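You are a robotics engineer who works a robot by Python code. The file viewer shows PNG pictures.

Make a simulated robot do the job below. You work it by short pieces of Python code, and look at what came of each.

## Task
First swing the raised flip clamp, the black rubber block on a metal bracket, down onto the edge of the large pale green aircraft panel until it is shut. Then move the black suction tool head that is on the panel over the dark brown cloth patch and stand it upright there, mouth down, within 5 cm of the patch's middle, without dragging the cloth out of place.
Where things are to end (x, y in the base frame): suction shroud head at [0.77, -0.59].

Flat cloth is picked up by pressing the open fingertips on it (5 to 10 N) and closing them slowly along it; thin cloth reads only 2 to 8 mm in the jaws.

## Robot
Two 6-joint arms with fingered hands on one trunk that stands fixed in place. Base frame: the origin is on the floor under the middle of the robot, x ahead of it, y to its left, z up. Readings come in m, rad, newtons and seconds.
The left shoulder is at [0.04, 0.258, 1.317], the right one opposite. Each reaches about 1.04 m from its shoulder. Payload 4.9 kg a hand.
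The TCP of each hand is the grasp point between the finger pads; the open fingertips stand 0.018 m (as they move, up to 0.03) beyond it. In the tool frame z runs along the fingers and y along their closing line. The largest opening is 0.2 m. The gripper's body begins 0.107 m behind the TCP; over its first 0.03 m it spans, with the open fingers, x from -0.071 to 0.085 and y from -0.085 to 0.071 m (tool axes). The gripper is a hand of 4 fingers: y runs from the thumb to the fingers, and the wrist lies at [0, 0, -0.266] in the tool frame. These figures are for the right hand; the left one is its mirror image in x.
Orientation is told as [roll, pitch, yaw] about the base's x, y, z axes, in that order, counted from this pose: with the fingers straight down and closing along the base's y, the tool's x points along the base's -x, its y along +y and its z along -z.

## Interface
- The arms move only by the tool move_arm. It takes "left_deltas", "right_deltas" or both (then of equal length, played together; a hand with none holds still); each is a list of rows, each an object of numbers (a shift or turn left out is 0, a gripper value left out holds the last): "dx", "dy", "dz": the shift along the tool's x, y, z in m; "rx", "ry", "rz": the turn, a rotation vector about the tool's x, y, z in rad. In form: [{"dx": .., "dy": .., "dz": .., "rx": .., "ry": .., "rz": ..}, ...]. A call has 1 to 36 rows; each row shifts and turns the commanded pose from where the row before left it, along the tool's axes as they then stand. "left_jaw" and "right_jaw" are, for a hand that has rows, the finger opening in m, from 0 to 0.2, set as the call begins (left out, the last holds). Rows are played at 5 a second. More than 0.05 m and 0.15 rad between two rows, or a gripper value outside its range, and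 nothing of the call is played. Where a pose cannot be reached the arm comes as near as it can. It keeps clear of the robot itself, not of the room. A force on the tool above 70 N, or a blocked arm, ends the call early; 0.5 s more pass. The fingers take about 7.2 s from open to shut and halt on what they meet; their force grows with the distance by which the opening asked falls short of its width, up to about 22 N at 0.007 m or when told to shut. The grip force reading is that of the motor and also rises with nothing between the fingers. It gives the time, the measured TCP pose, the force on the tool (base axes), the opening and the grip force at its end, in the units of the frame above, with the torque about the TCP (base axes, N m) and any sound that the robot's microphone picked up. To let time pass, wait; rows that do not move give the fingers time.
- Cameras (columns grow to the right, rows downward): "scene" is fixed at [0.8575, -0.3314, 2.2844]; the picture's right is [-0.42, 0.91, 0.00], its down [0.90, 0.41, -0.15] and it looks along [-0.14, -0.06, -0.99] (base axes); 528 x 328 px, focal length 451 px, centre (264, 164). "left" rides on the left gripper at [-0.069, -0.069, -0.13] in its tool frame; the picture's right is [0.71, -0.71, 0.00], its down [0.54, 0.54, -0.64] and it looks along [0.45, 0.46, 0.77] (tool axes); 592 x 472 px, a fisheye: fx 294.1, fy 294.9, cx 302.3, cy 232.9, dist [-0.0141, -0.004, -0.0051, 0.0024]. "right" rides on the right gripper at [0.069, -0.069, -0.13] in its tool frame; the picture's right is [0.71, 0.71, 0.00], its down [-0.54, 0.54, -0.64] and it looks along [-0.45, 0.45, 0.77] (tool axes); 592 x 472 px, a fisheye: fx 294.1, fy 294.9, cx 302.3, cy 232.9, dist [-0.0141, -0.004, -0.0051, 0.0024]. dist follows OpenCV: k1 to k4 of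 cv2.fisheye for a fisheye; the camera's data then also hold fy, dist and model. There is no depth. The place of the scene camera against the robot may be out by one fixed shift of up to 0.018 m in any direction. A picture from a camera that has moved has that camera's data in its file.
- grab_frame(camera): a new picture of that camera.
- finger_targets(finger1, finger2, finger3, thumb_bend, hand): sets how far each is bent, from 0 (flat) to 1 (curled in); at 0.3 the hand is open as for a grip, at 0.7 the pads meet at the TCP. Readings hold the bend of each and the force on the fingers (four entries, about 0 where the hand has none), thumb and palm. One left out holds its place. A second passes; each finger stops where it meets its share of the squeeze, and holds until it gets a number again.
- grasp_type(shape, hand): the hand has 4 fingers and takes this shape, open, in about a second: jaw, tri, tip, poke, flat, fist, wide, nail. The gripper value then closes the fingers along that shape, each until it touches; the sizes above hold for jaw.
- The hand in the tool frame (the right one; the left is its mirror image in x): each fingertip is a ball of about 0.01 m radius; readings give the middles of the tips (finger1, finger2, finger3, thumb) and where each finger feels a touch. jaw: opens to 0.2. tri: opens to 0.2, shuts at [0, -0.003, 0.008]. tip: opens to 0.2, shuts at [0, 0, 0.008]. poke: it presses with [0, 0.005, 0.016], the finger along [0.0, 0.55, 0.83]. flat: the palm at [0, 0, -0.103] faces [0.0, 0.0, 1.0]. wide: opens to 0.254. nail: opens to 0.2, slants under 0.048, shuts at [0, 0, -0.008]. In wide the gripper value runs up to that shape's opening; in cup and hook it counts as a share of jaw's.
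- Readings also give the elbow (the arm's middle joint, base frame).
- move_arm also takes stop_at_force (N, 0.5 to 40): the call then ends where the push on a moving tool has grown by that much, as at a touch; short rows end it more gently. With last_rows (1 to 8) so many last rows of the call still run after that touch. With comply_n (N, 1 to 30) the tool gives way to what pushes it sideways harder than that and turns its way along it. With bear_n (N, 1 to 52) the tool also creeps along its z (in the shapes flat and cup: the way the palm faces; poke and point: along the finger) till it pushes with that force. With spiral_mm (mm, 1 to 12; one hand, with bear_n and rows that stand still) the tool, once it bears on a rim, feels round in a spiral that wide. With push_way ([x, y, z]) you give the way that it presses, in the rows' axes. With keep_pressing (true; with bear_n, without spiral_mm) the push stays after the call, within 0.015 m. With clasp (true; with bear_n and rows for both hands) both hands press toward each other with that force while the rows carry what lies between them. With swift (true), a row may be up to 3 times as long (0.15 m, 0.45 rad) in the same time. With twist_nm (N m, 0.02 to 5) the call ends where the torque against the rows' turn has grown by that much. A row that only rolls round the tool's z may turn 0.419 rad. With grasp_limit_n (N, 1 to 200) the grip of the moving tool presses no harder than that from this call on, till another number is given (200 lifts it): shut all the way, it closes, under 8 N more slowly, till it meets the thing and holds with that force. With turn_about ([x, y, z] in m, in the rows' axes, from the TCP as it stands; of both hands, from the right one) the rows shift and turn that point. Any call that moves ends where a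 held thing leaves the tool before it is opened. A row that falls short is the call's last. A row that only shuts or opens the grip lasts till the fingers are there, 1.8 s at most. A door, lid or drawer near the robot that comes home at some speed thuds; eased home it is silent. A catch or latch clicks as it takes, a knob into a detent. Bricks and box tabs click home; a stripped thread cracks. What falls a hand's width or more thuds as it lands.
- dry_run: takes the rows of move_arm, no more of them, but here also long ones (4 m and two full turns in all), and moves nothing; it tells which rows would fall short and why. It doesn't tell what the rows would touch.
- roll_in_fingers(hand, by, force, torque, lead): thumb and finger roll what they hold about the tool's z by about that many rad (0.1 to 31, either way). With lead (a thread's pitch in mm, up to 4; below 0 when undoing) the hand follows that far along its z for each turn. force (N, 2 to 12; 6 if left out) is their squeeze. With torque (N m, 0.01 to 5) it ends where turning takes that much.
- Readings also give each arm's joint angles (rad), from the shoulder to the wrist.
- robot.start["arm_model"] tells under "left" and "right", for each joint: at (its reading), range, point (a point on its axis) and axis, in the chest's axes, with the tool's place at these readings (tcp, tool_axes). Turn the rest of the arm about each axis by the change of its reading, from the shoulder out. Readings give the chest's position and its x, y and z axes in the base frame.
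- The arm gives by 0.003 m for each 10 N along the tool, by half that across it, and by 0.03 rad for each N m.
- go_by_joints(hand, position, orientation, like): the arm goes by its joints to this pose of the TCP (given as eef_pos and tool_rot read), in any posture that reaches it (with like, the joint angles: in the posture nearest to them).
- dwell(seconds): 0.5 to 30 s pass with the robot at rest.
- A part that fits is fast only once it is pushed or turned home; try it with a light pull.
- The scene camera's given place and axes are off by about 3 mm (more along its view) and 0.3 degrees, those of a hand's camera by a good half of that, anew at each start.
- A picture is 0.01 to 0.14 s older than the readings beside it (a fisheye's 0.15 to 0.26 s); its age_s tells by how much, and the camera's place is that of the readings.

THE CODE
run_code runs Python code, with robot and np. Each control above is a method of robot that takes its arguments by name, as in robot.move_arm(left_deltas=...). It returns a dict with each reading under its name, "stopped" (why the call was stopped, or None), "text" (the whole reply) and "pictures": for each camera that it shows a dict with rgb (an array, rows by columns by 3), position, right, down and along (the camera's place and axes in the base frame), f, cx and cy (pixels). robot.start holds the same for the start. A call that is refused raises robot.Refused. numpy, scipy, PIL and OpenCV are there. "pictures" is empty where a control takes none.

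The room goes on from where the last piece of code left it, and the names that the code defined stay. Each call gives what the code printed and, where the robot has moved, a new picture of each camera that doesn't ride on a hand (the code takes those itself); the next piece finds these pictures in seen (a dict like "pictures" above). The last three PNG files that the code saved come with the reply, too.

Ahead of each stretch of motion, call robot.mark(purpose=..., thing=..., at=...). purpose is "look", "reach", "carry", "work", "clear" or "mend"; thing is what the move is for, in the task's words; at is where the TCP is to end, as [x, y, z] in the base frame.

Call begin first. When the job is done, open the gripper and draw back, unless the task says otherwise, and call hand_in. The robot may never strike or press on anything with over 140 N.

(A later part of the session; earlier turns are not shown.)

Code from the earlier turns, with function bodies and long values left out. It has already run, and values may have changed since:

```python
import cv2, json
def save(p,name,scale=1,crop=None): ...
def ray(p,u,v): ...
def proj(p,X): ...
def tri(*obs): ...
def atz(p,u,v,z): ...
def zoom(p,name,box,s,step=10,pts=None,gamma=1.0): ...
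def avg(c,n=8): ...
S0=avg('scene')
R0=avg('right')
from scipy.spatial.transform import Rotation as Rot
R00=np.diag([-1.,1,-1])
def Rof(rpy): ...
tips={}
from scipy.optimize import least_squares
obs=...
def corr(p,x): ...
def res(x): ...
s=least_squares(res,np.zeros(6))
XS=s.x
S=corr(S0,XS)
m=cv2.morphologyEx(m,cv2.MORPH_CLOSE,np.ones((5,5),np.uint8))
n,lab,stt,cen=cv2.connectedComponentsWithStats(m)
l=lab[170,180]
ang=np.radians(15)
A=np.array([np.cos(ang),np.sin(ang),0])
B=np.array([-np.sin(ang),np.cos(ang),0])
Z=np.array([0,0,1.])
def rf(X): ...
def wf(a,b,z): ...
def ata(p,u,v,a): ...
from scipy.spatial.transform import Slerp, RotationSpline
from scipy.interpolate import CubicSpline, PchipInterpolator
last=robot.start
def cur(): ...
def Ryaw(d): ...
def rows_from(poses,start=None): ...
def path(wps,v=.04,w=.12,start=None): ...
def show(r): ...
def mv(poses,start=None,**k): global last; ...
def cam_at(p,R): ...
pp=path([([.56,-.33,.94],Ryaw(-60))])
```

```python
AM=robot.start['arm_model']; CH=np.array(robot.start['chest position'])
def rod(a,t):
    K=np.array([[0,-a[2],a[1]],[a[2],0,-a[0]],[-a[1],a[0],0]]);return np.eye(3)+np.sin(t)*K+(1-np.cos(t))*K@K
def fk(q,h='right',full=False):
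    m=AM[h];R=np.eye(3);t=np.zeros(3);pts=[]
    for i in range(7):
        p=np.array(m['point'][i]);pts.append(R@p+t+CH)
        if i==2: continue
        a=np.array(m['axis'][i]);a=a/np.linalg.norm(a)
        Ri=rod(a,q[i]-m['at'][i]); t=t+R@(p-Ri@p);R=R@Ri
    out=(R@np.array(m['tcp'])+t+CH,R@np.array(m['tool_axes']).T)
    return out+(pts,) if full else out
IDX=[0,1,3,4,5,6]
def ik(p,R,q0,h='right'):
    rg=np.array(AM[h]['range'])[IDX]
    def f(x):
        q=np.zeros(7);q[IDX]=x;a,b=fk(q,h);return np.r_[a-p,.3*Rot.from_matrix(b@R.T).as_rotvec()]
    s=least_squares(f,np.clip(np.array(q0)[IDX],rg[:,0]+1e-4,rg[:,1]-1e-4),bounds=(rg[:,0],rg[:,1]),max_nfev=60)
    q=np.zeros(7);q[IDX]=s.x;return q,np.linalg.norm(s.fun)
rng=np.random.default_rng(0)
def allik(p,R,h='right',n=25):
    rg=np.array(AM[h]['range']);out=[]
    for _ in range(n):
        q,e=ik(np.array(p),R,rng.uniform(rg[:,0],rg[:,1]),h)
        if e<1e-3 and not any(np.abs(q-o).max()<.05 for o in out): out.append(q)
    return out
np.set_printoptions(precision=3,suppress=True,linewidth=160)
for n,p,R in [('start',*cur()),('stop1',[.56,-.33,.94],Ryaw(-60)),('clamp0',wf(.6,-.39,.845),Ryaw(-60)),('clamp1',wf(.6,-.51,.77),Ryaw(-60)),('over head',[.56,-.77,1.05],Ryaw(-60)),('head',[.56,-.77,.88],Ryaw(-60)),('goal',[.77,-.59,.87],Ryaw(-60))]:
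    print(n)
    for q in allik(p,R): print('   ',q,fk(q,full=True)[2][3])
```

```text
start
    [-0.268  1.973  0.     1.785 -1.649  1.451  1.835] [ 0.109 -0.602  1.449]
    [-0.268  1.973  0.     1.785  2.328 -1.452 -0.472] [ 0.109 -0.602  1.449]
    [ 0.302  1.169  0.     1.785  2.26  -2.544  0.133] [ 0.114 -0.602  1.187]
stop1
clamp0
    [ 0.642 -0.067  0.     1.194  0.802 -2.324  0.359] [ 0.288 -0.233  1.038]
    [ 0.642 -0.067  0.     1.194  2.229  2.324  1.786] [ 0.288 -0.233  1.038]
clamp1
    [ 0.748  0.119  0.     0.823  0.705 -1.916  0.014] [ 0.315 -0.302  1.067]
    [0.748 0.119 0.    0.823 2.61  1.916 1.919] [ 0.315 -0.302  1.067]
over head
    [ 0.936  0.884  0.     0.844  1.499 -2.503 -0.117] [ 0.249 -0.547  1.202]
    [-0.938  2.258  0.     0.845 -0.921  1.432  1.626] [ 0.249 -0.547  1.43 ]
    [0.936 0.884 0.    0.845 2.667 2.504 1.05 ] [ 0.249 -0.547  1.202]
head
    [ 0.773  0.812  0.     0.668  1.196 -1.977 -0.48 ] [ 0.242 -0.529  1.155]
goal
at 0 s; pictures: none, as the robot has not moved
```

```python
def Rt(yaw,tilt,az):
    d=np.array([np.cos(np.radians(az)),np.sin(np.radians(az)),0])
    return Rot.from_rotvec(np.cross(-Z,d)*np.radians(tilt)).as_matrix()@Ryaw(yaw)
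def rpy(R): return Rot.from_matrix(R@R00.T).as_euler('xyz')
q0=np.array(last['right_joint angles'])
for p,R in [([.58,-.31,.95],Rt(-45,18,15)),([.6,-.3,.95],Rt(-45,15,15))]:
    q1,e=ik(np.array(p),R,[.5,.1,0,1.6,1,-2.3,0]);print(q1,e,R[:,2])
    c=cam_at(p,R);print(rf(c['position']),[proj(c,X).round() for X in (wf(.585,-.43,.775),wf(.6,-.45,.86),[.56,-.77,.8],[.56,-.77,.95])])
    for s in np.linspace(0,1,9):
        a,b,pts=fk(q0+(q1-q0)*s,full=True)
        tp=np.array([a+b@np.array(t) for t in last['right_fingertips']])
        print('  ',a,b[:,2],tp[:,2].min().round(3),np.linalg.norm(tp-[.56,-.77,.95],axis=1).min().round(3),np.linalg.norm(tp-wf(.6,-.45,.85),axis=1).min().round(3))
```

```text
[ 0.281  0.299  0.     1.971  1.373 -2.479  0.348] 2.9362479460295726e-09 [ 0.298  0.08  -0.951]
[ 0.35  -0.424  1.044] [array([328., 143.]), array([323., 210.]), array([-23., 151.]), array([-68., 239.])]
   [ 0.486 -0.553  1.058] [ 0.001  0.    -1.   ] 1.05 0.196 0.311
   [ 0.47  -0.556  1.025] [ 0.     0.029 -1.   ] 1.014 0.174 0.303
   [ 0.464 -0.547  0.99 ] [ 0.013  0.051 -0.999] 0.977 0.171 0.283
   [ 0.469 -0.527  0.959] [ 0.039  0.066 -0.997] 0.943 0.187 0.254
   [ 0.482 -0.496  0.935] [ 0.078  0.076 -0.994] 0.916 0.216 0.217
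   [ 0.504 -0.457  0.92 ] [ 0.126  0.08  -0.989] 0.897 0.254 0.175
   [ 0.529 -0.411  0.917] [ 0.182  0.082 -0.98 ] 0.89 0.296 0.135
   [ 0.556 -0.362  0.927] [ 0.24   0.081 -0.967] 0.896 0.339 0.116
   [ 0.58 -0.31  0.95] [ 0.299  0.08  -0.951] 0.913 0.389 0.136
[ 0.367  0.21   0.     1.873  1.365 -2.6    0.384] 6.859784347080488e-12 [ 0.25   0.067 -0.966]
[ 0.377 -0.42   1.051] [array([323., 138.]), array([316., 205.]), array([-26., 143.]), array([-76., 226.])]
   [ 0.486 -0.553  1.058] [ 0.001  0.    -1.   ] 1.05 0.196 0.311
   [ 0.471 -0.562  1.027] [ 0.004  0.029 -1.   ] 1.016 0.169 0.306
   [ 0.467 -0.557  0.992] [ 0.017  0.05  -0.999] 0.979 0.16 0.288
   [ 0.474 -0.539  0.96 ] [ 0.04   0.064 -0.997] 0.944 0.172 0.258
   [ 0.49  -0.508  0.933] [ 0.071  0.072 -0.995] 0.914 0.202 0.217
   [ 0.515 -0.467  0.916] [ 0.11   0.076 -0.991] 0.895 0.244 0.169
   [ 0.544 -0.417  0.913] [ 0.154  0.075 -0.985] 0.888 0.289 0.122
   [ 0.573 -0.36   0.924] [ 0.202  0.072 -0.977] 0.896 0.339 0.099
   [ 0.6  -0.3   0.95] [ 0.25   0.067 -0.966] 0.918 0.396 0.131
at 0 s; pictures: none, as the robot has not moved
```

```python
robot.mark(purpose='reach',thing='flip clamp',at=[float(x) for x in wf(.6,-.385,.845)])
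p=[.59,-.30,.96];R=Rt(-45,18,15)
q1,e=ik(np.array(p),R,[.5,.1,0,1.6,1,-2.3,0])
last=robot.go_by_joints(hand='right',position=p,orientation=[float(x) for x in rpy(R)],like=[float(x) for x in q1]);show(last)
R1=avg('right');save(R1,'r.png',2)
u,v=proj(R1,wf(.6,-.44,.8)).astype(int)
zoom(R1,'b.png',(u-70,v-70,u+70,v+70),7,gamma=.7)
```

```text
stopped None
time: 6.0
right_eef_pos: [0.5618, -0.3625, 0.9339]
right_tool_rot: [0.273, -0.117, -0.726]
right_ft_force: [-1.1, 0.9, -0.4]
right_moment: [0.02, 0.01, 0.0]
right_opening: 0.2
right_gripper_force: 0.0
right_shape: jaw
right_bend: [0.3, 0.3, 0.3, 0.3]
right_finger forces: [0.1, 0.0, 0.1, 0.1, 0.0, 0.1]
right_fingertips: [[0.1095, 0.0003, 0.0084], [-0.0008, 0.1089, 0.0082], [-0.1091, -0.0003, 0.0084], [-0.0005, -0.1091, 0.0078]]
right_joint angles: [-0.764, 2.58, 0.0, 1.946, 2.379, -0.26, -0.445]
right_elbow: [0.28, -0.4586, 1.5235]
at 6 s; pictures: scene, r.png, b.png
```

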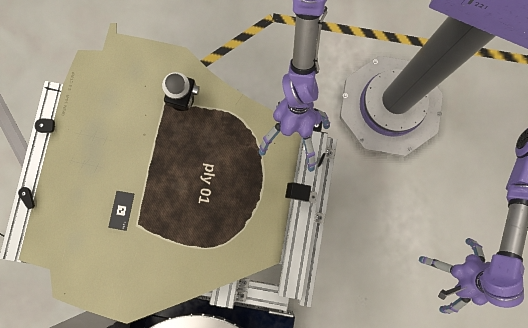

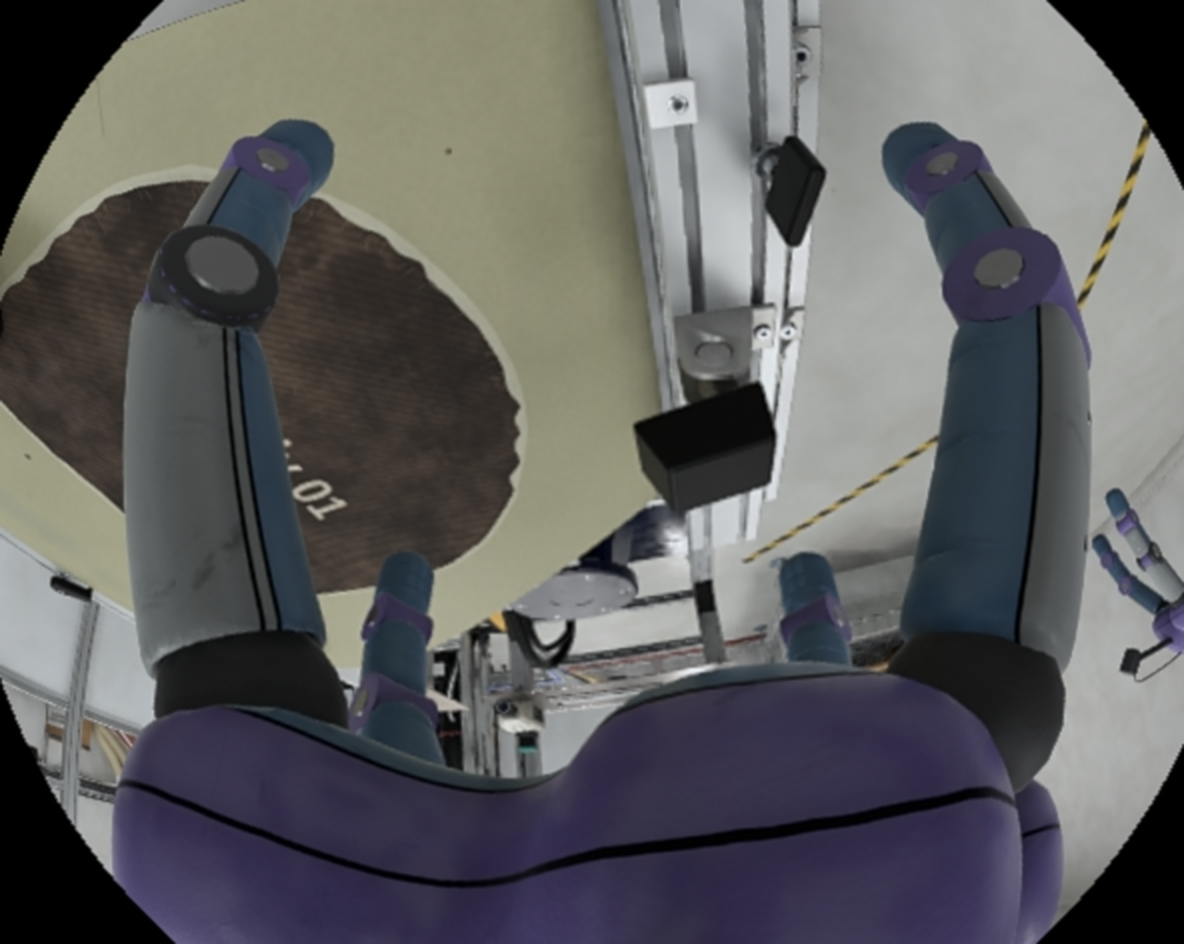

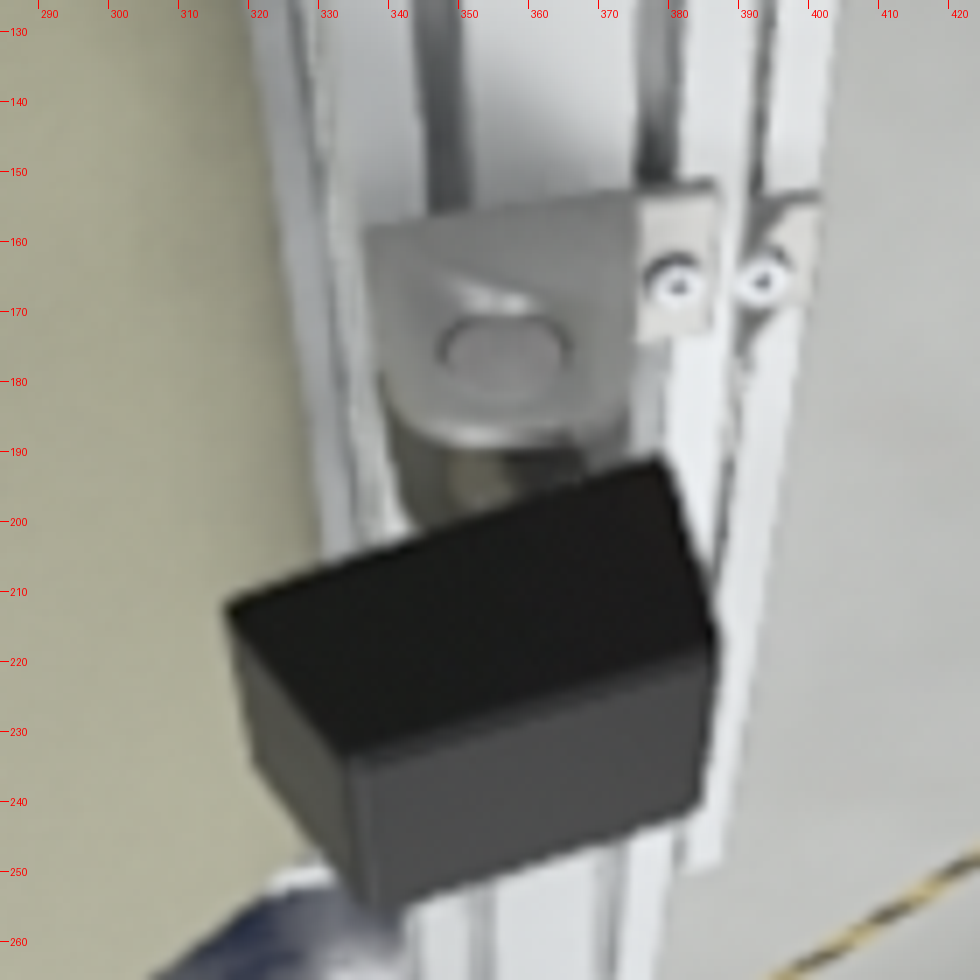

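```python
print(last['text'][:300]); print(q1)
print(robot.dry_run(right_deltas=[{'dx':0.0}])['text'])
p,R=cur();print([p+R@np.array(t) for t in last['right_fingertips']]); print(fk(last['right_joint angles'])[0])
for n,a,b in [('top near right',(386.5,217.5),(431.5,267.5)),('top far right',(384.5,241),(423,284.7)),('top near left',(334.5,235),(403,270)),('bot near left',(316.5,211.5),(391.5,257)),('bot far left',(321,235),(385.3,274.5)),('bnr',(379,190.3),(426.5,252.7)),('pin',(356.5,176.5),(411.5,240.5)),('dot',(448/2-.25,151/2-.25),(724/2-.25,316/2-.25)),('base r',(386.5,152),(429,232))]:
    X,e=tri((R1,*a),(R0,*b));print(n,X,rf(X),e)
print(rf(R1['position']))
print('here',allik(*cur()))
```

```text
time: 6.0
left_eef_pos: [0.7353, 0.2581, 0.8939]
left_tool_rot: [0.001, 0.001, 0.001]
left_ft_force: [-0.5, -0.3, 1.1]
left_moment: [0.02, 0.0, 0.03]
left_opening: 0.1998
left_gripper_force: 0.0
left_shape: jaw
left_bend: [0.3, 0.3, 0.3, 0.3]
left_finger forces: [0.1, 0.0, 0.0, 0.0, 0.0, 0.0]
left_f
[ 0.323  0.249  0.     1.951  1.372 -2.542  0.375]
every row is in reach
right fingertips at the last pose, as now bent (base frame): [[0.518, -0.222, 0.936], [0.665, -0.223, 0.982], [0.667, -0.377, 0.969], [0.519, -0.376, 0.923]]
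[array([ 0.483, -0.289,  0.913]), array([ 0.632, -0.281,  0.955]), array([ 0.645, -0.434,  0.939]), array([ 0.497, -0.443,  0.897])]
[ 0.56  -0.362  0.933]
top near right [ 0.667 -0.253  0.854] [ 0.579 -0.417  0.854] [0.0001, 0.0001]
top far right [ 0.713 -0.24   0.855] [ 0.627 -0.416  0.855] [0.0005, 0.0005]
top near left [ 0.68  -0.311  0.864] [ 0.576 -0.477  0.864] [0.001, 0.001]
bot near left [ 0.685 -0.324  0.83 ] [ 0.577 -0.49   0.83 ] [0.0003, 0.0003]
bot far left [ 0.728 -0.314  0.833] [ 0.622 -0.491  0.833] [0.0001, 0.0001]
bnr [ 0.666 -0.251  0.815] [ 0.579 -0.414  0.815] [0.0004, 0.0004]
pin [ 0.673 -0.271  0.783] [ 0.581 -0.436  0.783] [0.0019, 0.0019]
dot [ 0.564 -0.424  0.74 ] [ 0.435 -0.555  0.74 ] [0.0002, 0.0002]
base r [ 0.66  -0.223  0.752] [ 0.58  -0.386  0.752] [0.0002, 0.0002]
[ 0.318 -0.483  1.031]
here [array([ 0.212,  0.559,  0.   ,  1.94 ,  1.521, -2.259,  0.2  ])]
at 6 s; pictures: scene
```

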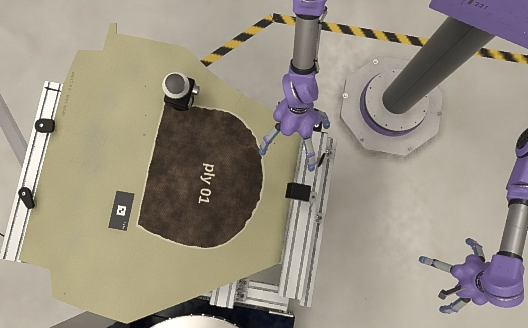

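```python
CMD=(np.array([.59,-.30,.96]),Rt(-45,18,15))
def dry(poses,start=None):
    r=robot.dry_run(right_deltas=rows_from(poses,start));print(r['text']);return r
r=dry([(CMD[0]+[0,0,.002],CMD[1])],CMD)
r=dry([(CMD[0]+[0,0.03,.0],CMD[1])],CMD)
r=dry([cur()],CMD)
r=dry([(wf(.6,-.385,.845),Rt(-45,10,15)),(wf(.6,-.51,.78),Rt(-45,10,15))],CMD)
print(r.keys())
r=robot.grab_frame(camera='scene');print(r['text'])
```

```text
every row is in reach
right fingertips at the last pose, as now bent (base frame): [[0.518, -0.222, 0.938], [0.665, -0.224, 0.984], [0.667, -0.377, 0.971], [0.519, -0.376, 0.925]]
every row is in reach
right fingertips at the last pose, as now bent (base frame): [[0.518, -0.192, 0.936], [0.665, -0.193, 0.982], [0.667, -0.347, 0.969], [0.519, -0.346, 0.923]]
every row is in reach
right fingertips at the last pose, as now bent (base frame): [[0.483, -0.29, 0.914], [0.631, -0.281, 0.955], [0.645, -0.433, 0.939], [0.496, -0.443, 0.897]]
every row is in reach
right fingertips at the last pose, as now bent (base frame): [[0.637, -0.26, 0.763], [0.789, -0.26, 0.789], [0.789, -0.414, 0.782], [0.637, -0.414, 0.756]]
dict_keys(['stopped', 'text', 'every row is in reach', 'right fingertips at the last pose, as now bent (base frame)', 'pictures'])
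taken
at 6 s; pictures: scene
```

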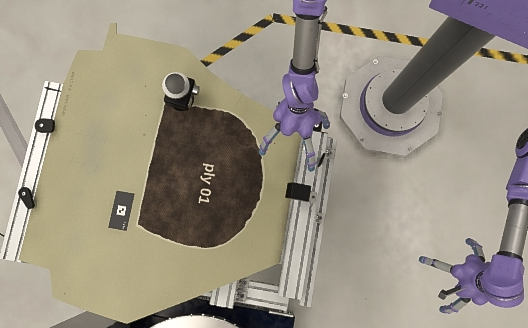

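```python
p,R=cur()
for s in np.linspace(.76,1,13):
    q=q0+(q1-q0)*s;a,b=fk(q);print(round(s,2),q,a-p,Rot.from_matrix(b@R.T).as_rotvec())
def jac(q):
    a,b=fk(q);J=[]
    for i in IDX:
        d=np.array(q,float);d[i]+=1e-5;a2,b2=fk(d);J.append(np.r_[a2-a,Rot.from_matrix(b2@np.linalg.inv(b)).as_rotvec()]/1e-5)
    return np.array(J).T
J=jac(last['right_joint angles']);ep=CMD[0]-p;er=Rot.from_matrix(CMD[1]@R.T).as_rotvec()
print(J[:3].T@ep,J[3:].T@er, np.linalg.solve(J,np.r_[ep,er]))
```

```text
0.76 [ 0.181  0.663  0.     1.911  1.602 -2.28   0.172] [-0.023 -0.041 -0.013] [-0.054  0.075  0.036]
0.78 [ 0.193  0.628  0.     1.915  1.583 -2.302  0.189] [-0.018 -0.032 -0.011] [-0.052  0.067  0.027]
0.8 [ 0.205  0.594  0.     1.918  1.564 -2.324  0.206] [-0.014 -0.024 -0.01 ] [-0.05   0.058  0.019]
0.82 [ 0.216  0.559  0.     1.921  1.544 -2.346  0.223] [-0.009 -0.016 -0.008] [-0.048  0.049  0.01 ]
0.84 [ 0.228  0.525  0.     1.925  1.525 -2.367  0.24 ] [-0.005 -0.007 -0.005] [-0.046  0.041  0.   ]
0.86 [ 0.24   0.49   0.     1.928  1.506 -2.389  0.257] [-0.     0.001 -0.003] [-0.044  0.032 -0.009]
0.88 [ 0.252  0.456  0.     1.931  1.487 -2.411  0.273] [0.004 0.01  0.   ] [-0.042  0.023 -0.019]
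0.9 [ 0.264  0.421  0.     1.935  1.468 -2.433  0.29 ] [0.009 0.019 0.004] [-0.039  0.014 -0.028]
0.92 [ 0.276  0.387  0.     1.938  1.449 -2.455  0.307] [0.013 0.027 0.008] [-0.037  0.006 -0.038]
0.94 [ 0.287  0.352  0.     1.941  1.43  -2.477  0.324] [0.017 0.036 0.012] [-0.034 -0.003 -0.049]
0.96 [ 0.299  0.318  0.     1.945  1.411 -2.498  0.341] [0.021 0.045 0.016] [-0.032 -0.011 -0.059]
0.98 [ 0.311  0.283  0.     1.948  1.392 -2.52   0.358] [0.025 0.054 0.021] [-0.029 -0.02  -0.07 ]
1.0 [ 0.323  0.249  0.     1.951  1.372 -2.542  0.375] [0.028 0.062 0.026] [-0.026 -0.028 -0.081]
[ 0.024  0.009 -0.     0.003  0.013 -0.   ] [ 0.028 -0.037 -0.064  0.053  0.048  0.067] [-0.     0.309  0.036  0.219  0.148  0.048]
at 6 s; pictures: none, as the robot has not moved
```

```python
def wrist(q1_,q2_,q4_): return fk([q1_,q2_,0,q4_,0,0,0],full=True)[2][5]
R=Rt(-55,12,15); w=wrist(-.1,1.50,1.97); p=w+.2657*R[:,2]
qs,e=ik(p,R,[-.1,1.45,0,1.97,2.2,-1.6,0]);print(p,qs,e)
for qa in (q1,np.array(last['right_joint angles'])):
    for s in np.linspace(0,1,6):
        a,b=fk(qa+(qs-qa)*s); tp=np.array([a+b@np.array(t) for t in last['right_fingertips']])
        print('  ',a,tp[:,2].min().round(3),np.linalg.norm(tp-[.56,-.77,.95],axis=1).min().round(3),np.linalg.norm(tp-wf(.6,-.45,.85),axis=1).min().round(3))
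assert e<1e-3 and qs[1]<1.57
robot.mark(purpose='mend',thing='flip clamp',at=[float(x) for x in p])
last=robot.go_by_joints(hand='right',position=[float(x) for x in p],orientation=[float(x) for x in rpy(R)],like=[float(x) for x in qs]);show(last)
CMD=(p,R)
```

```text
[ 0.501 -0.492  0.998] [-0.098  1.497  0.     1.97   1.89  -1.55   0.248] 4.706970563696635e-12
   [ 0.59 -0.3   0.96] 0.923 0.397 0.146
   [ 0.568 -0.358  0.943] 0.907 0.341 0.124
   [ 0.544 -0.409  0.941] 0.906 0.284 0.143
   [ 0.523 -0.45   0.952] 0.919 0.237 0.181
   [ 0.508 -0.478  0.972] 0.941 0.207 0.217
   [ 0.501 -0.492  0.998] 0.969 0.195 0.245
   [ 0.56  -0.362  0.933] 0.896 0.338 0.123
   [ 0.54  -0.403  0.962] 0.928 0.297 0.161
   [ 0.521 -0.437  0.982] 0.949 0.257 0.197
   [ 0.505 -0.463  0.992] 0.961 0.227 0.223
   [ 0.497 -0.481  0.996] 0.967 0.207 0.239
   [ 0.501 -0.492  0.998] 0.969 0.195 0.245
stopped None
time: 10.5
right_eef_pos: [0.5009, -0.491, 0.9987]
right_tool_rot: [0.198, -0.067, -0.97]
right_ft_force: [-0.2, -1.0, 0.5]
right_moment: [0.02, -0.03, 0.0]
right_opening: 0.2
right_gripper_force: 0.2
right_shape: jaw
right_bend: [0.3, 0.3, 0.3, 0.3]
right_finger forces: [0.0, 0.0, 0.0, 0.1, 0.0, 0.0]
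right_fingertips: [[0.1095, 0.0003, 0.0084], [-0.0008, 0.1089, 0.0082], [-0.1091, -0.0003, 0.0084], [-0.0005, -0.1091, 0.0078]]
right_joint angles: [-0.157, 1.592, 0.0, 1.97, 1.911, -1.431, 0.213]
right_elbow: [0.0743, -0.6314, 1.3217]
at 11 s; pictures: scene
```

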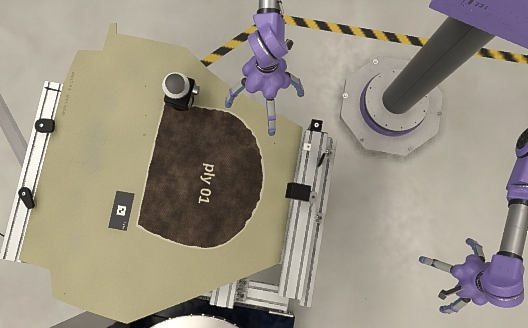

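```python
last=robot.dwell(seconds=1.0);print(last['right_joint angles'],last['right_eef_pos'],last['right_elbow'])
R2=avg('right');save(R2,'r.png',2)
```

```text
[-0.157, 1.592, 0.0, 1.97, 1.909, -1.433, 0.213] [0.5008, -0.4913, 0.9985] [0.0743, -0.6314, 1.3217]
at 12 s; pictures: scene, r.png
```

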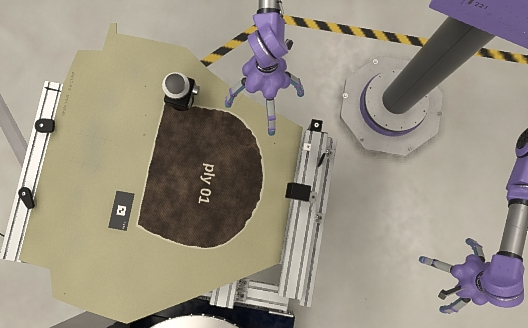

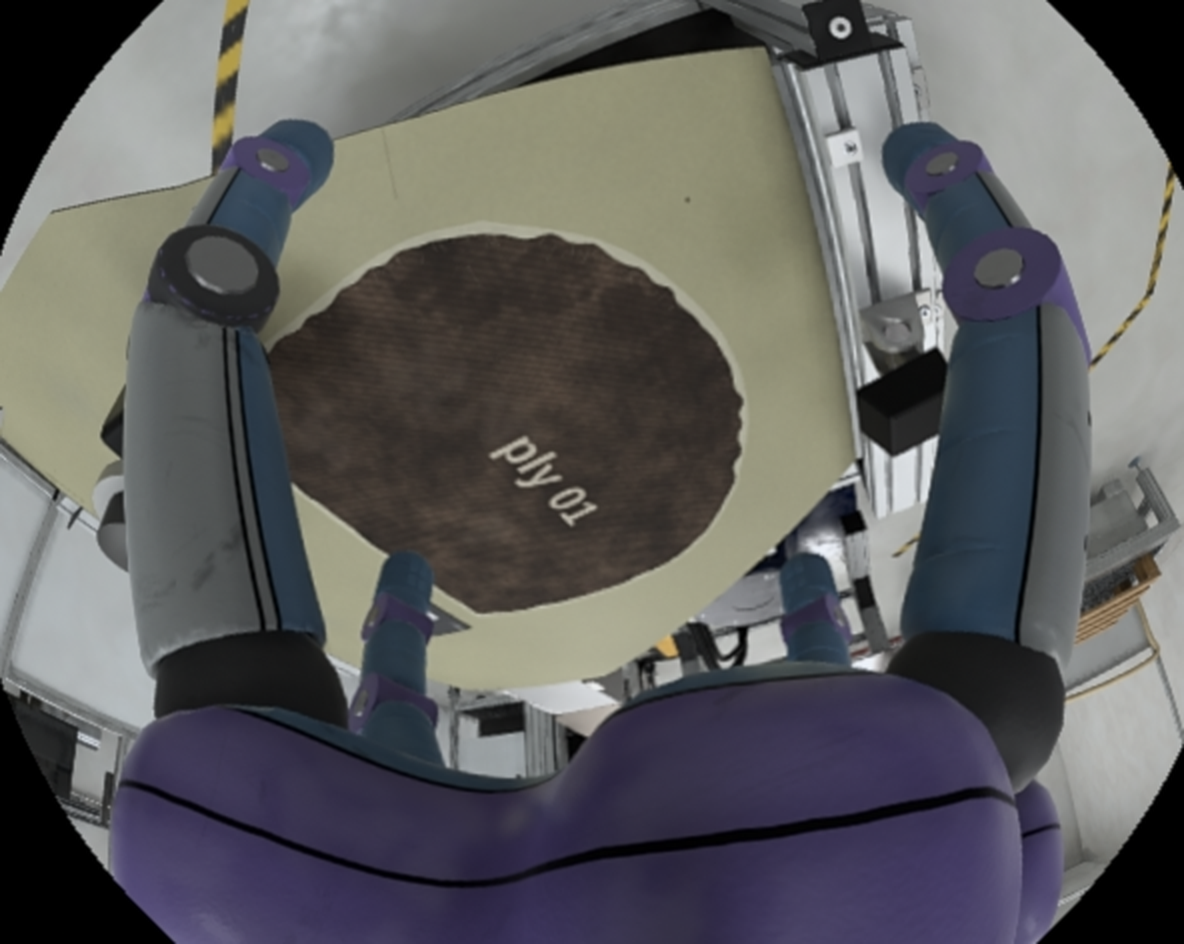

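```python
qn=np.array(last['right_joint angles']);qq=qn.copy();qq[1]=np.pi/2
U,sv,Vt=np.linalg.svd(jac(qq));n=Vt[-1]/-Vt[-1][1];print(sv,n)
print(jac(qn))
for d in ([-.05,0,0,0,0,.2,-.3],[-.05,0,0,0,.15,.2,-.3],[-.05,0,0,0,.25,.3,-.3]):
    d=np.array(d);a,b=fk(qs+d);tp=np.array([a+b@np.array(t) for t in last['right_fingertips']])
    print(a,b[:,2],np.degrees(rpy(b)),-(n@d[IDX])/(n@n),tp[:,2].min(),np.linalg.norm(tp-[.56,-.77,.95],axis=1).min())
```

```text
[1.719 1.412 1.304 0.286 0.239 0.   ] [ 0.604 -1.    -0.    -0.222 -1.187  0.365]
[[ 0.319  0.037 -0.144 -0.099  0.152 -0.   ]
 [ 0.    -0.243  0.473  0.228  0.168  0.   ]
 [ 0.461  0.231  0.013 -0.008  0.041 -0.   ]
 [ 0.    -0.988  0.156  0.909  0.726  0.201]
 [-1.     0.     0.021  0.389 -0.564  0.055]
 [-0.     0.156  0.987 -0.152 -0.394 -0.978]]
[ 0.515 -0.459  0.985] [ 0.267  0.177 -0.947] [ 18.198  -4.18  -43.94 ] 0.12760118869556442 0.9441587111981234 0.24172197541056373
[ 0.501 -0.426  0.991] [ 0.216  0.302 -0.929] [ 21.485   3.709 -44.878] 0.13886939211866672 0.9433575391069505 0.271470848662841
[ 0.51  -0.392  1.006] [ 0.248  0.43  -0.868] [ 28.136  10.012 -47.982] 0.18653680279310766 0.9489594576692955 0.3039308604432796
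at 12 s; pictures: none, as the robot has not moved
```

```python
d=np.array([-.04,0,0,0,0,.2,-.3])
def orth(M): return Rot.from_matrix(M).as_matrix()
poses=[(fk(qs+d*s)[0],orth(fk(qs+d*s)[1])) for s in (.25,.65,1)]
robot.mark(purpose='mend',thing='flip clamp',at=[float(x) for x in poses[-1][0]])
mv(poses,CMD);CMD=poses[-1];print(CMD[0],qs+d)
```

```text
stopped None
time: 12.7
right_eef_pos: [0.5185, -0.4592, 0.9897]
right_tool_rot: [0.323, -0.078, -0.765]
right_ft_force: [0.1, 0.1, -0.9]
right_moment: [0.0, 0.01, -0.01]
right_opening: 0.2
right_gripper_force: 0.1
right_shape: jaw
right_bend: [0.3, 0.3, 0.3, 0.3]
right_finger forces: [0.0, 0.0, 0.1, 0.0, 0.1, 0.0]
right_fingertips: [[0.1095, 0.0003, 0.0084], [-0.0008, 0.1089, 0.0082], [-0.1091, -0.0003, 0.0084], [-0.0005, -0.1091, 0.0078]]
right_joint angles: [-0.148, 1.51, 0.0, 1.969, 1.895, -1.335, -0.058]
right_elbow: [0.0681, -0.6299, 1.2889]
right joints allow a turn about the tool's z of: [2.967, -2.967]
[ 0.518 -0.459  0.99 ] [-0.138  1.497  0.     1.97   1.89  -1.35  -0.052]
at 13 s; pictures: scene
```

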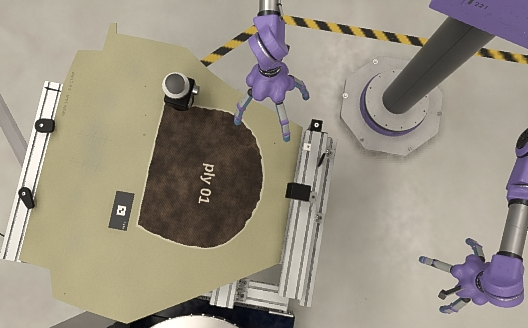

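```python
robot.mark(purpose='reach',thing='flip clamp',at=[float(x) for x in wf(.6,-.385,.85)])
last=robot.grasp_type(shape='poke',hand='right');show(last)
R3=avg('right',3);save(R3,'r.png',2)
zoom(corr(avg('scene',3),XS),'a.png',(210,40,330,150),8)
for Rr in (Rt(-75,10,15),Rt(-100,10,15),Rt(-120,10,15),Rt(-120,5,15)):
    for p in (wf(.5,-.40,.93),wf(.6,-.385,.85),wf(.6,-.45,.86),wf(.6,-.5,.81)):
        print(ik(p,Rr,[.5,.1,0,1.6,1,-2.3,0]))
```

```text
stopped None
time: 14.3
right_eef_pos: [0.5186, -0.4594, 0.9897]
right_tool_rot: [0.324, -0.077, -0.767]
right_ft_force: [0.5, -0.2, -0.2]
right_moment: [-0.02, 0.0, 0.03]
right_opening: 0.0
right_gripper_force: 0.1
right_shape: poke
right_bend: [0.75, 0.75, 0.76, 0.81]
right_finger forces: [0.0, 0.0, 0.0, 0.0, 0.1, 0.1]
right_fingertips: [[0.0313, -0.0009, -0.0347], [0.0006, 0.0325, -0.037], [-0.0323, -0.0002, -0.038], [-0.0001, 0.0005, 0.0078]]
right_joint angles: [-0.148, 1.51, 0.0, 1.969, 1.895, -1.335, -0.058]
right_elbow: [0.0681, -0.6299, 1.2889]
(array([ 0.367,  0.036,  0.   ,  1.845,  1.321, -2.791,  1.006]), np.float64(2.7559402068534167e-10))
(array([ 0.51 , -0.063,  0.   ,  1.408,  0.747, -2.176,  0.523]), np.float64(1.2121817211448638e-14))
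(array([ 0.564,  0.067,  0.   ,  1.348,  0.867, -2.17 ,  0.493]), np.float64(3.058892830324563e-14))
(array([ 0.58 ,  0.148,  0.   ,  1.185,  0.819, -1.956,  0.326]), np.float64(1.7394563637880428e-10))
(array([ 0.367,  0.036,  0.   ,  1.845,  1.321, -2.791,  1.443]), np.float64(1.1506995267937893e-11))
(array([ 0.51 , -0.063,  0.   ,  1.407,  0.747, -2.176,  0.959]), np.float64(4.5101400450403226e-10))
(array([ 0.564,  0.067,  0.   ,  1.348,  0.867, -2.17 ,  0.93 ]), np.float64(1.1332654406342111e-10))
(array([ 0.58 ,  0.148,  0.   ,  1.185,  0.819, -1.956,  0.763]), np.float64(3.723006155908414e-09))
(array([ 0.367,  0.036,  0.   ,  1.845,  1.321, -2.791,  1.792]), np.float64(1.218235643274918e-08))
(array([ 0.51 , -0.063,  0.   ,  1.407,  0.747, -2.176,  1.308]), np.float64(3.907292118721417e-14))
(array([ 0.564,  0.067,  0.   ,  1.348,  0.867, -2.17 ,  1.279]), np.float64(4.715032439641031e-15))
(array([ 0.58 ,  0.148,  0.   ,  1.185,  0.819, -1.956,  1.112]), np.float64(2.1602624970290893e-08))
(array([ 0.4  ,  0.018,  0.   ,  1.777,  1.344, -2.862,  1.839]), np.float64(0.01360785221511577))
(array([ 0.574, -0.07 ,  0.   ,  1.313,  0.778, -2.267,  1.367]), np.float64(6.951044022492543e-13))
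(array([ 0.629,  0.052,  0.   ,  1.252,  0.881, -2.256,  1.325]), np.float64(2.241215832480646e-14))
(array([ 0.652,  0.128,  0.   ,  1.079,  0.808, -2.028,  1.142]), np.float64(2.312514631297368e-12))
at 14 s; pictures: scene, r.png, a.png
```

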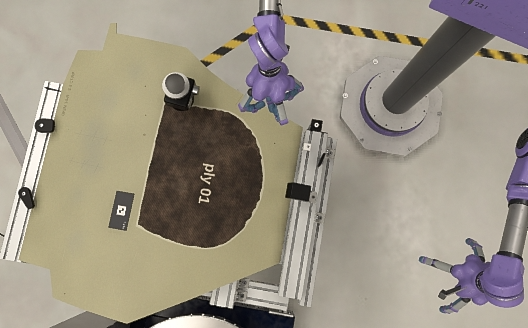

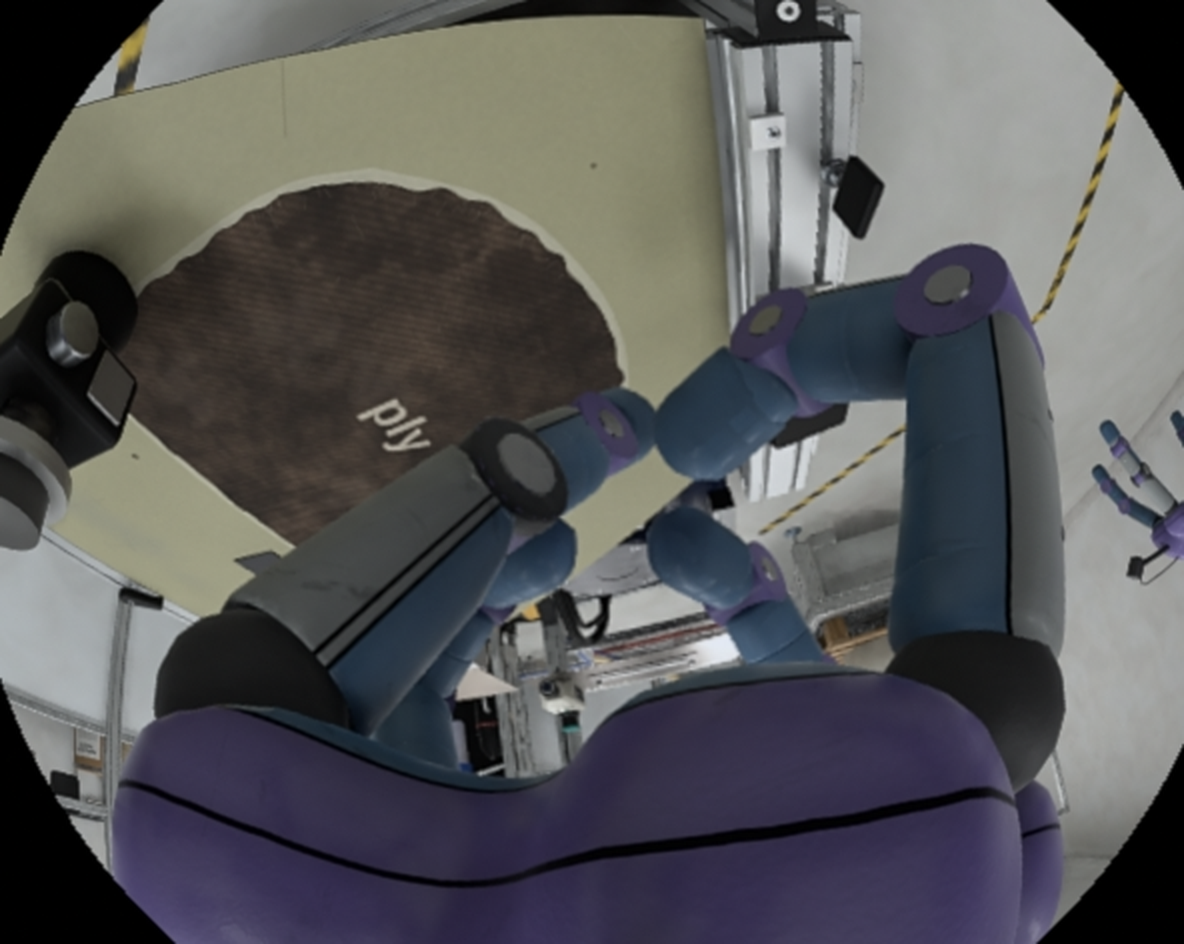

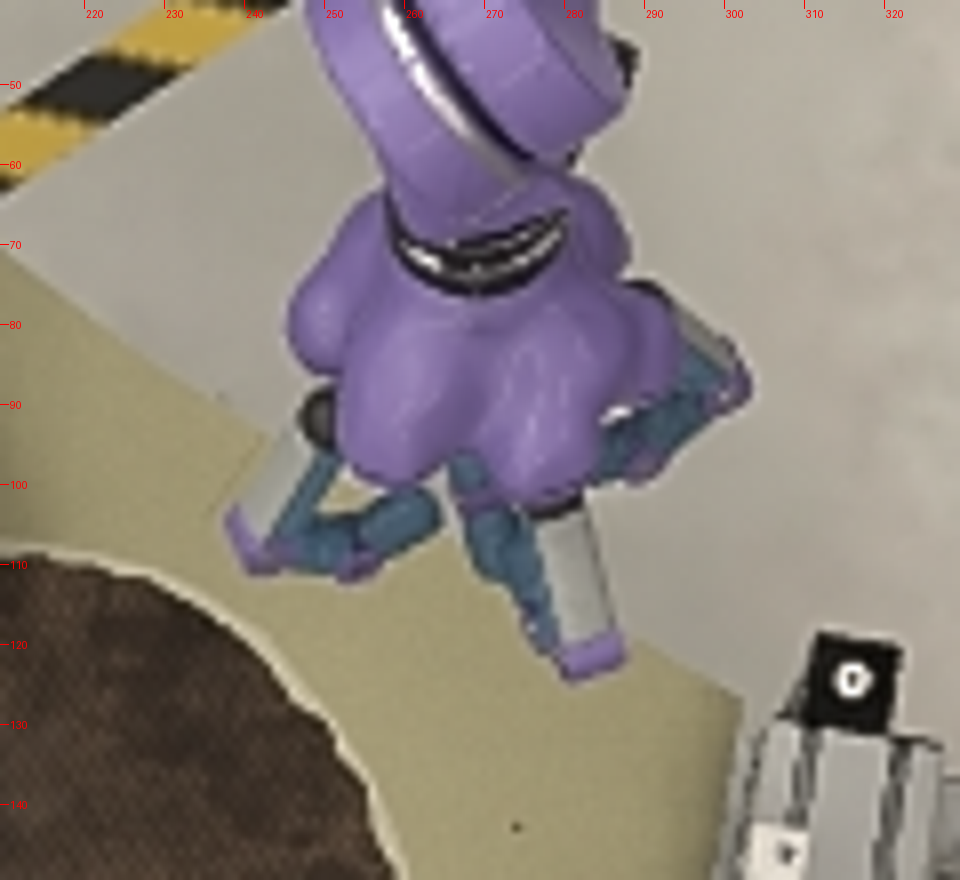

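```python
p,R=cur()
for uv in [(765/2,318/2),(947/2,285/2)]:
    o,d=ray(R3,*uv);o=R.T@(o-p);d=R.T@d;print('knuckle',o+d*(-.011-o[1])/d[1])
print('paddle',rf(tri((R0,461,194),(R1,412.5,86))[0]),rf(tri((R0,447.5,212.5),(R1,397,123))[0]))
print('pin',rf(tri((R2,896/2,331/2),(R1,356.5,176.5),(R0,411.5,240.5))[0]),ata(R1,356.5,176.5,.580),ata(R1,356.5,176.5,.583))
HB,HZ,HA=-.436,.782,.603
def Rarc(th):
    k=np.clip((th+38)/110,0,1)
    return Rot.from_rotvec(A*np.radians(-10*(1-k))).as_matrix()@Rt(-120,9-4*k,15)
def arc(th,r=.065):
    R=Rarc(th);t=np.radians(th);return wf(HA,HB-r*np.sin(t),HZ+r*np.cos(t))-.008*R[:,2],R
pre=arc(-38,.072)
app=path([(wf(.5,-.46,.945),Rt(-80,20,25)),(wf(.595,-.392,.89),Rot.from_rotvec(A*np.radians(-7)).as_matrix()@Rt(-112,12,15)),pre],start=CMD)
q=np.array(last['right_joint angles'])
for a,b in app:
    q,e=ik(a,b,q);print(rf(a),q,round(e,4))
r=dry(app+[arc(t) for t in range(-28,85,10)],CMD)
```

```text
knuckle [ 0.057 -0.011 -0.025]
knuckle [ 0.087 -0.011 -0.052]
paddle [ 0.46  -0.374  0.791] [ 0.498 -0.392  0.798]
pin [ 0.58  -0.435  0.784] [ 0.58  -0.435  0.786] [ 0.583 -0.435  0.783]
[ 0.389 -0.569  0.988] [-0.021  1.29   0.     1.974  1.832 -1.586  0.076] 0.0
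[ 0.405 -0.552  0.983] [ 0.085  1.071  0.     1.978  1.768 -1.822  0.254] 0.0
[ 0.426 -0.529  0.976] [ 0.167  0.862  0.     1.975  1.699 -2.027  0.442] 0.0
[ 0.447 -0.508  0.968] [ 0.221  0.692  0.     1.963  1.627 -2.171  0.596] 0.0
[ 0.467 -0.489  0.96 ] [ 0.261  0.546  0.     1.942  1.545 -2.267  0.721] 0.0
[ 0.487 -0.471  0.951] [ 0.292  0.42   0.     1.914  1.448 -2.321  0.817] 0.0
[ 0.507 -0.454  0.942] [ 0.322  0.299  0.     1.878  1.328 -2.357  0.895] 0.0
[ 0.529 -0.437  0.933] [ 0.362  0.165  0.     1.825  1.165 -2.387  0.956] 0.0
[ 0.551 -0.42   0.925] [ 0.402  0.051  0.     1.756  0.99  -2.373  0.998] 0.0
[ 0.572 -0.406  0.915] [ 0.44  -0.036  0.     1.675  0.828 -2.329  1.043] 0.0
[ 0.587 -0.396  0.902] [ 0.472 -0.093  0.     1.59   0.696 -2.276  1.102] 0.0
[ 0.597 -0.392  0.884] [ 0.492 -0.126  0.     1.51   0.589 -2.219  1.169] 0.0
[ 0.601 -0.39   0.86 ] [ 0.495 -0.144  0.     1.438  0.492 -2.143  1.206] 0.0
[ 0.602 -0.39   0.847] [ 0.496 -0.149  0.     1.401  0.45  -2.105  1.226] 0.0
every row is in reach
right fingertips at the last pose, as now bent (base frame): [[0.724, -0.301, 0.836], [0.737, -0.345, 0.838], [0.692, -0.356, 0.835], [0.714, -0.328, 0.791]]
at 14 s; pictures: scene
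```

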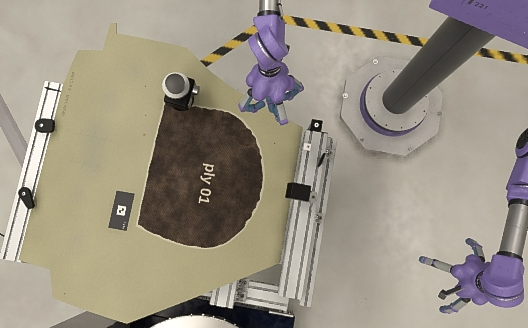

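```python
robot.mark(purpose='reach',thing='flip clamp',at=[float(x) for x in pre[0]])
mv(app,CMD);CMD=app[-1];print(CMD[0])
R4=avg('right',3);save(R4,'r.png',2)
```

```text
stopped None
time: 17.9
right_eef_pos: [0.6816, -0.2212, 0.848]
right_tool_rot: [0.231, -0.014, -2.084]
right_ft_force: [0.7, -0.7, -0.4]
right_moment: [-0.03, 0.02, 0.01]
right_opening: 0.0
right_gripper_force: 0.0
right_shape: poke
right_bend: [0.75, 0.75, 0.75, 0.81]
right_finger forces: [0.0, 0.1, 0.0, 0.1, 0.0, 0.0]
right_fingertips: [[0.0344, 0.0003, -0.0378], [-0.0001, 0.0347, -0.0383], [-0.0347, 0.0, -0.0385], [-0.0006, -0.0003, 0.0074]]
right_joint angles: [0.496, -0.15, 0.0, 1.405, 0.454, -2.114, 1.232]
right_elbow: [0.2437, -0.205, 1.0106]
right joints allow a turn about the tool's z of: [1.745, -4.189]
[ 0.682 -0.221  0.847]
at 18 s; pictures: scene, r.png
```

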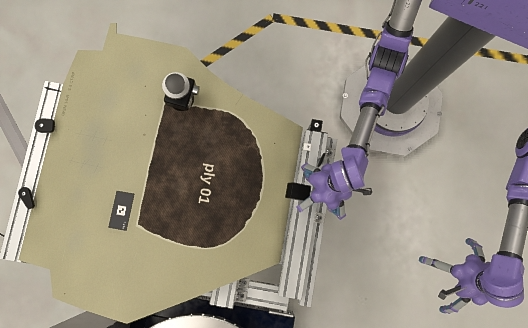

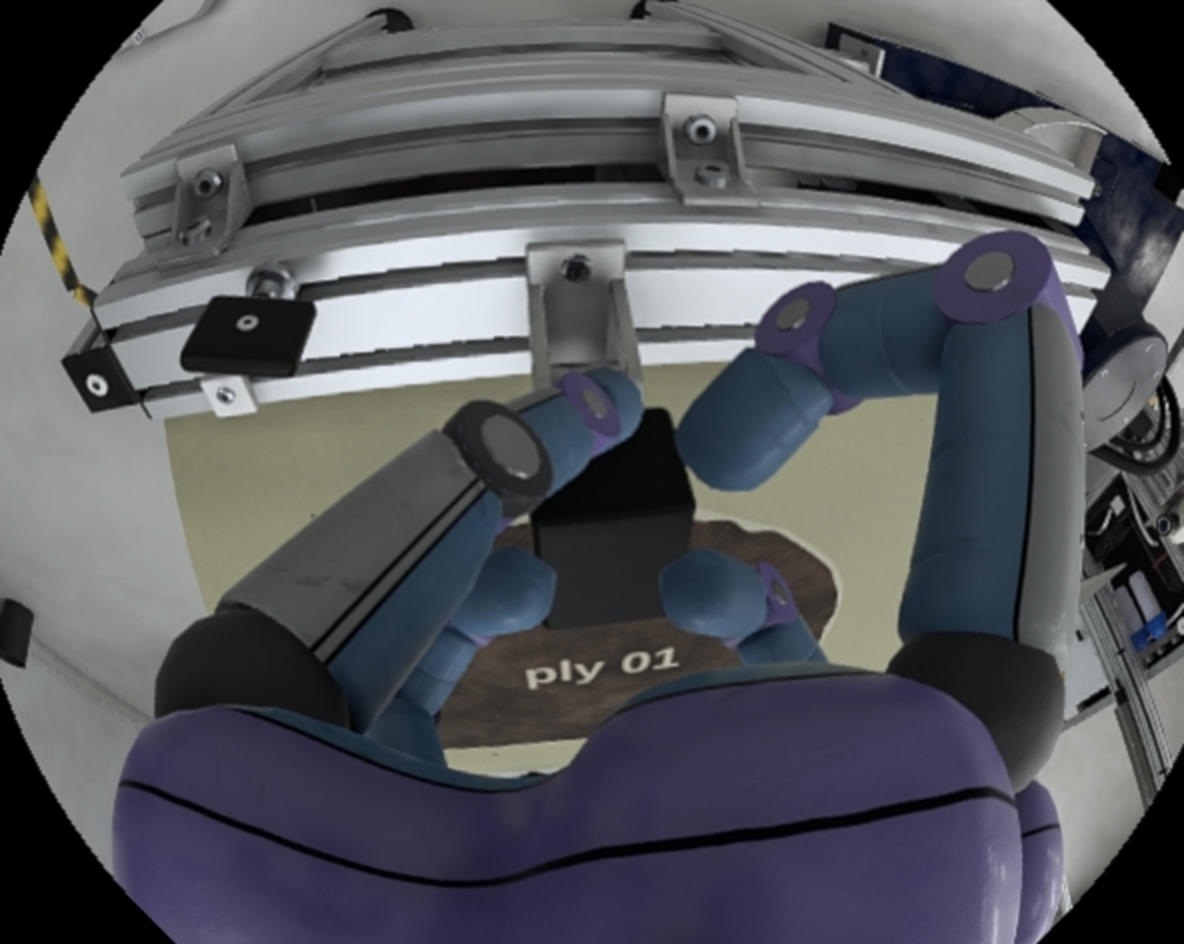

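```python
poses=[arc(-31,.067)]+[arc(t) for t in range(-26,85,5)]
robot.mark(purpose='work',thing='flip clamp',at=[float(x) for x in arc(74)[0]])
mv(poses,CMD,stop_at_force=12)
p,R=cur();tp=rf(p+R@np.array(last['right_fingertips'][3]));print(tp,np.degrees(np.arctan2(HB-tp[1],tp[2]-HZ)))
R5=avg('right',3);save(R5,'r.png',2)
```

```text
stopped stopped in row 23 (right hand): the force on the tool changed by as much as was asked; the commanded pose now lies on the row's line, as far along as the tool got
time: 23.9
right_eef_pos: [0.7115, -0.3243, 0.8168]
right_tool_rot: [0.064, 0.061, -2.089]
right_ft_force: [-1.0, -1.0, 2.0]
right_moment: [0.0, 0.01, 0.01]
right_opening: 0.0
right_gripper_force: 0.2
right_shape: poke
right_bend: [0.75, 0.75, 0.75, 0.82]
right_finger forces: [0.0, 0.1, 0.1, 0.1, 2.2, 0.0]
right_fingertips: [[0.0344, 0.0003, -0.0378], [-0.0001, 0.0347, -0.0383], [-0.0347, 0.0, -0.0385], [0.0005, 0.0005, 0.0069]]
right_touch: [-, -, -, [0.0055, 0.0002, 0.019]]
right_joint angles: [0.656, 0.124, 0.0, 1.087, 0.81, -2.042, 1.152]
right_elbow: [0.2918, -0.3042, 1.0451]
right joints allow a turn about the tool's z of: [1.745, -4.014]
stopped in row 23 (right hand): the force on the tool changed by as much as was asked; the commanded pose now lies on the row's line, as far along as the tool got
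[ 0.605 -0.497  0.81 ] 65.48577817176874
at 24 s; pictures: scene, r.png
```

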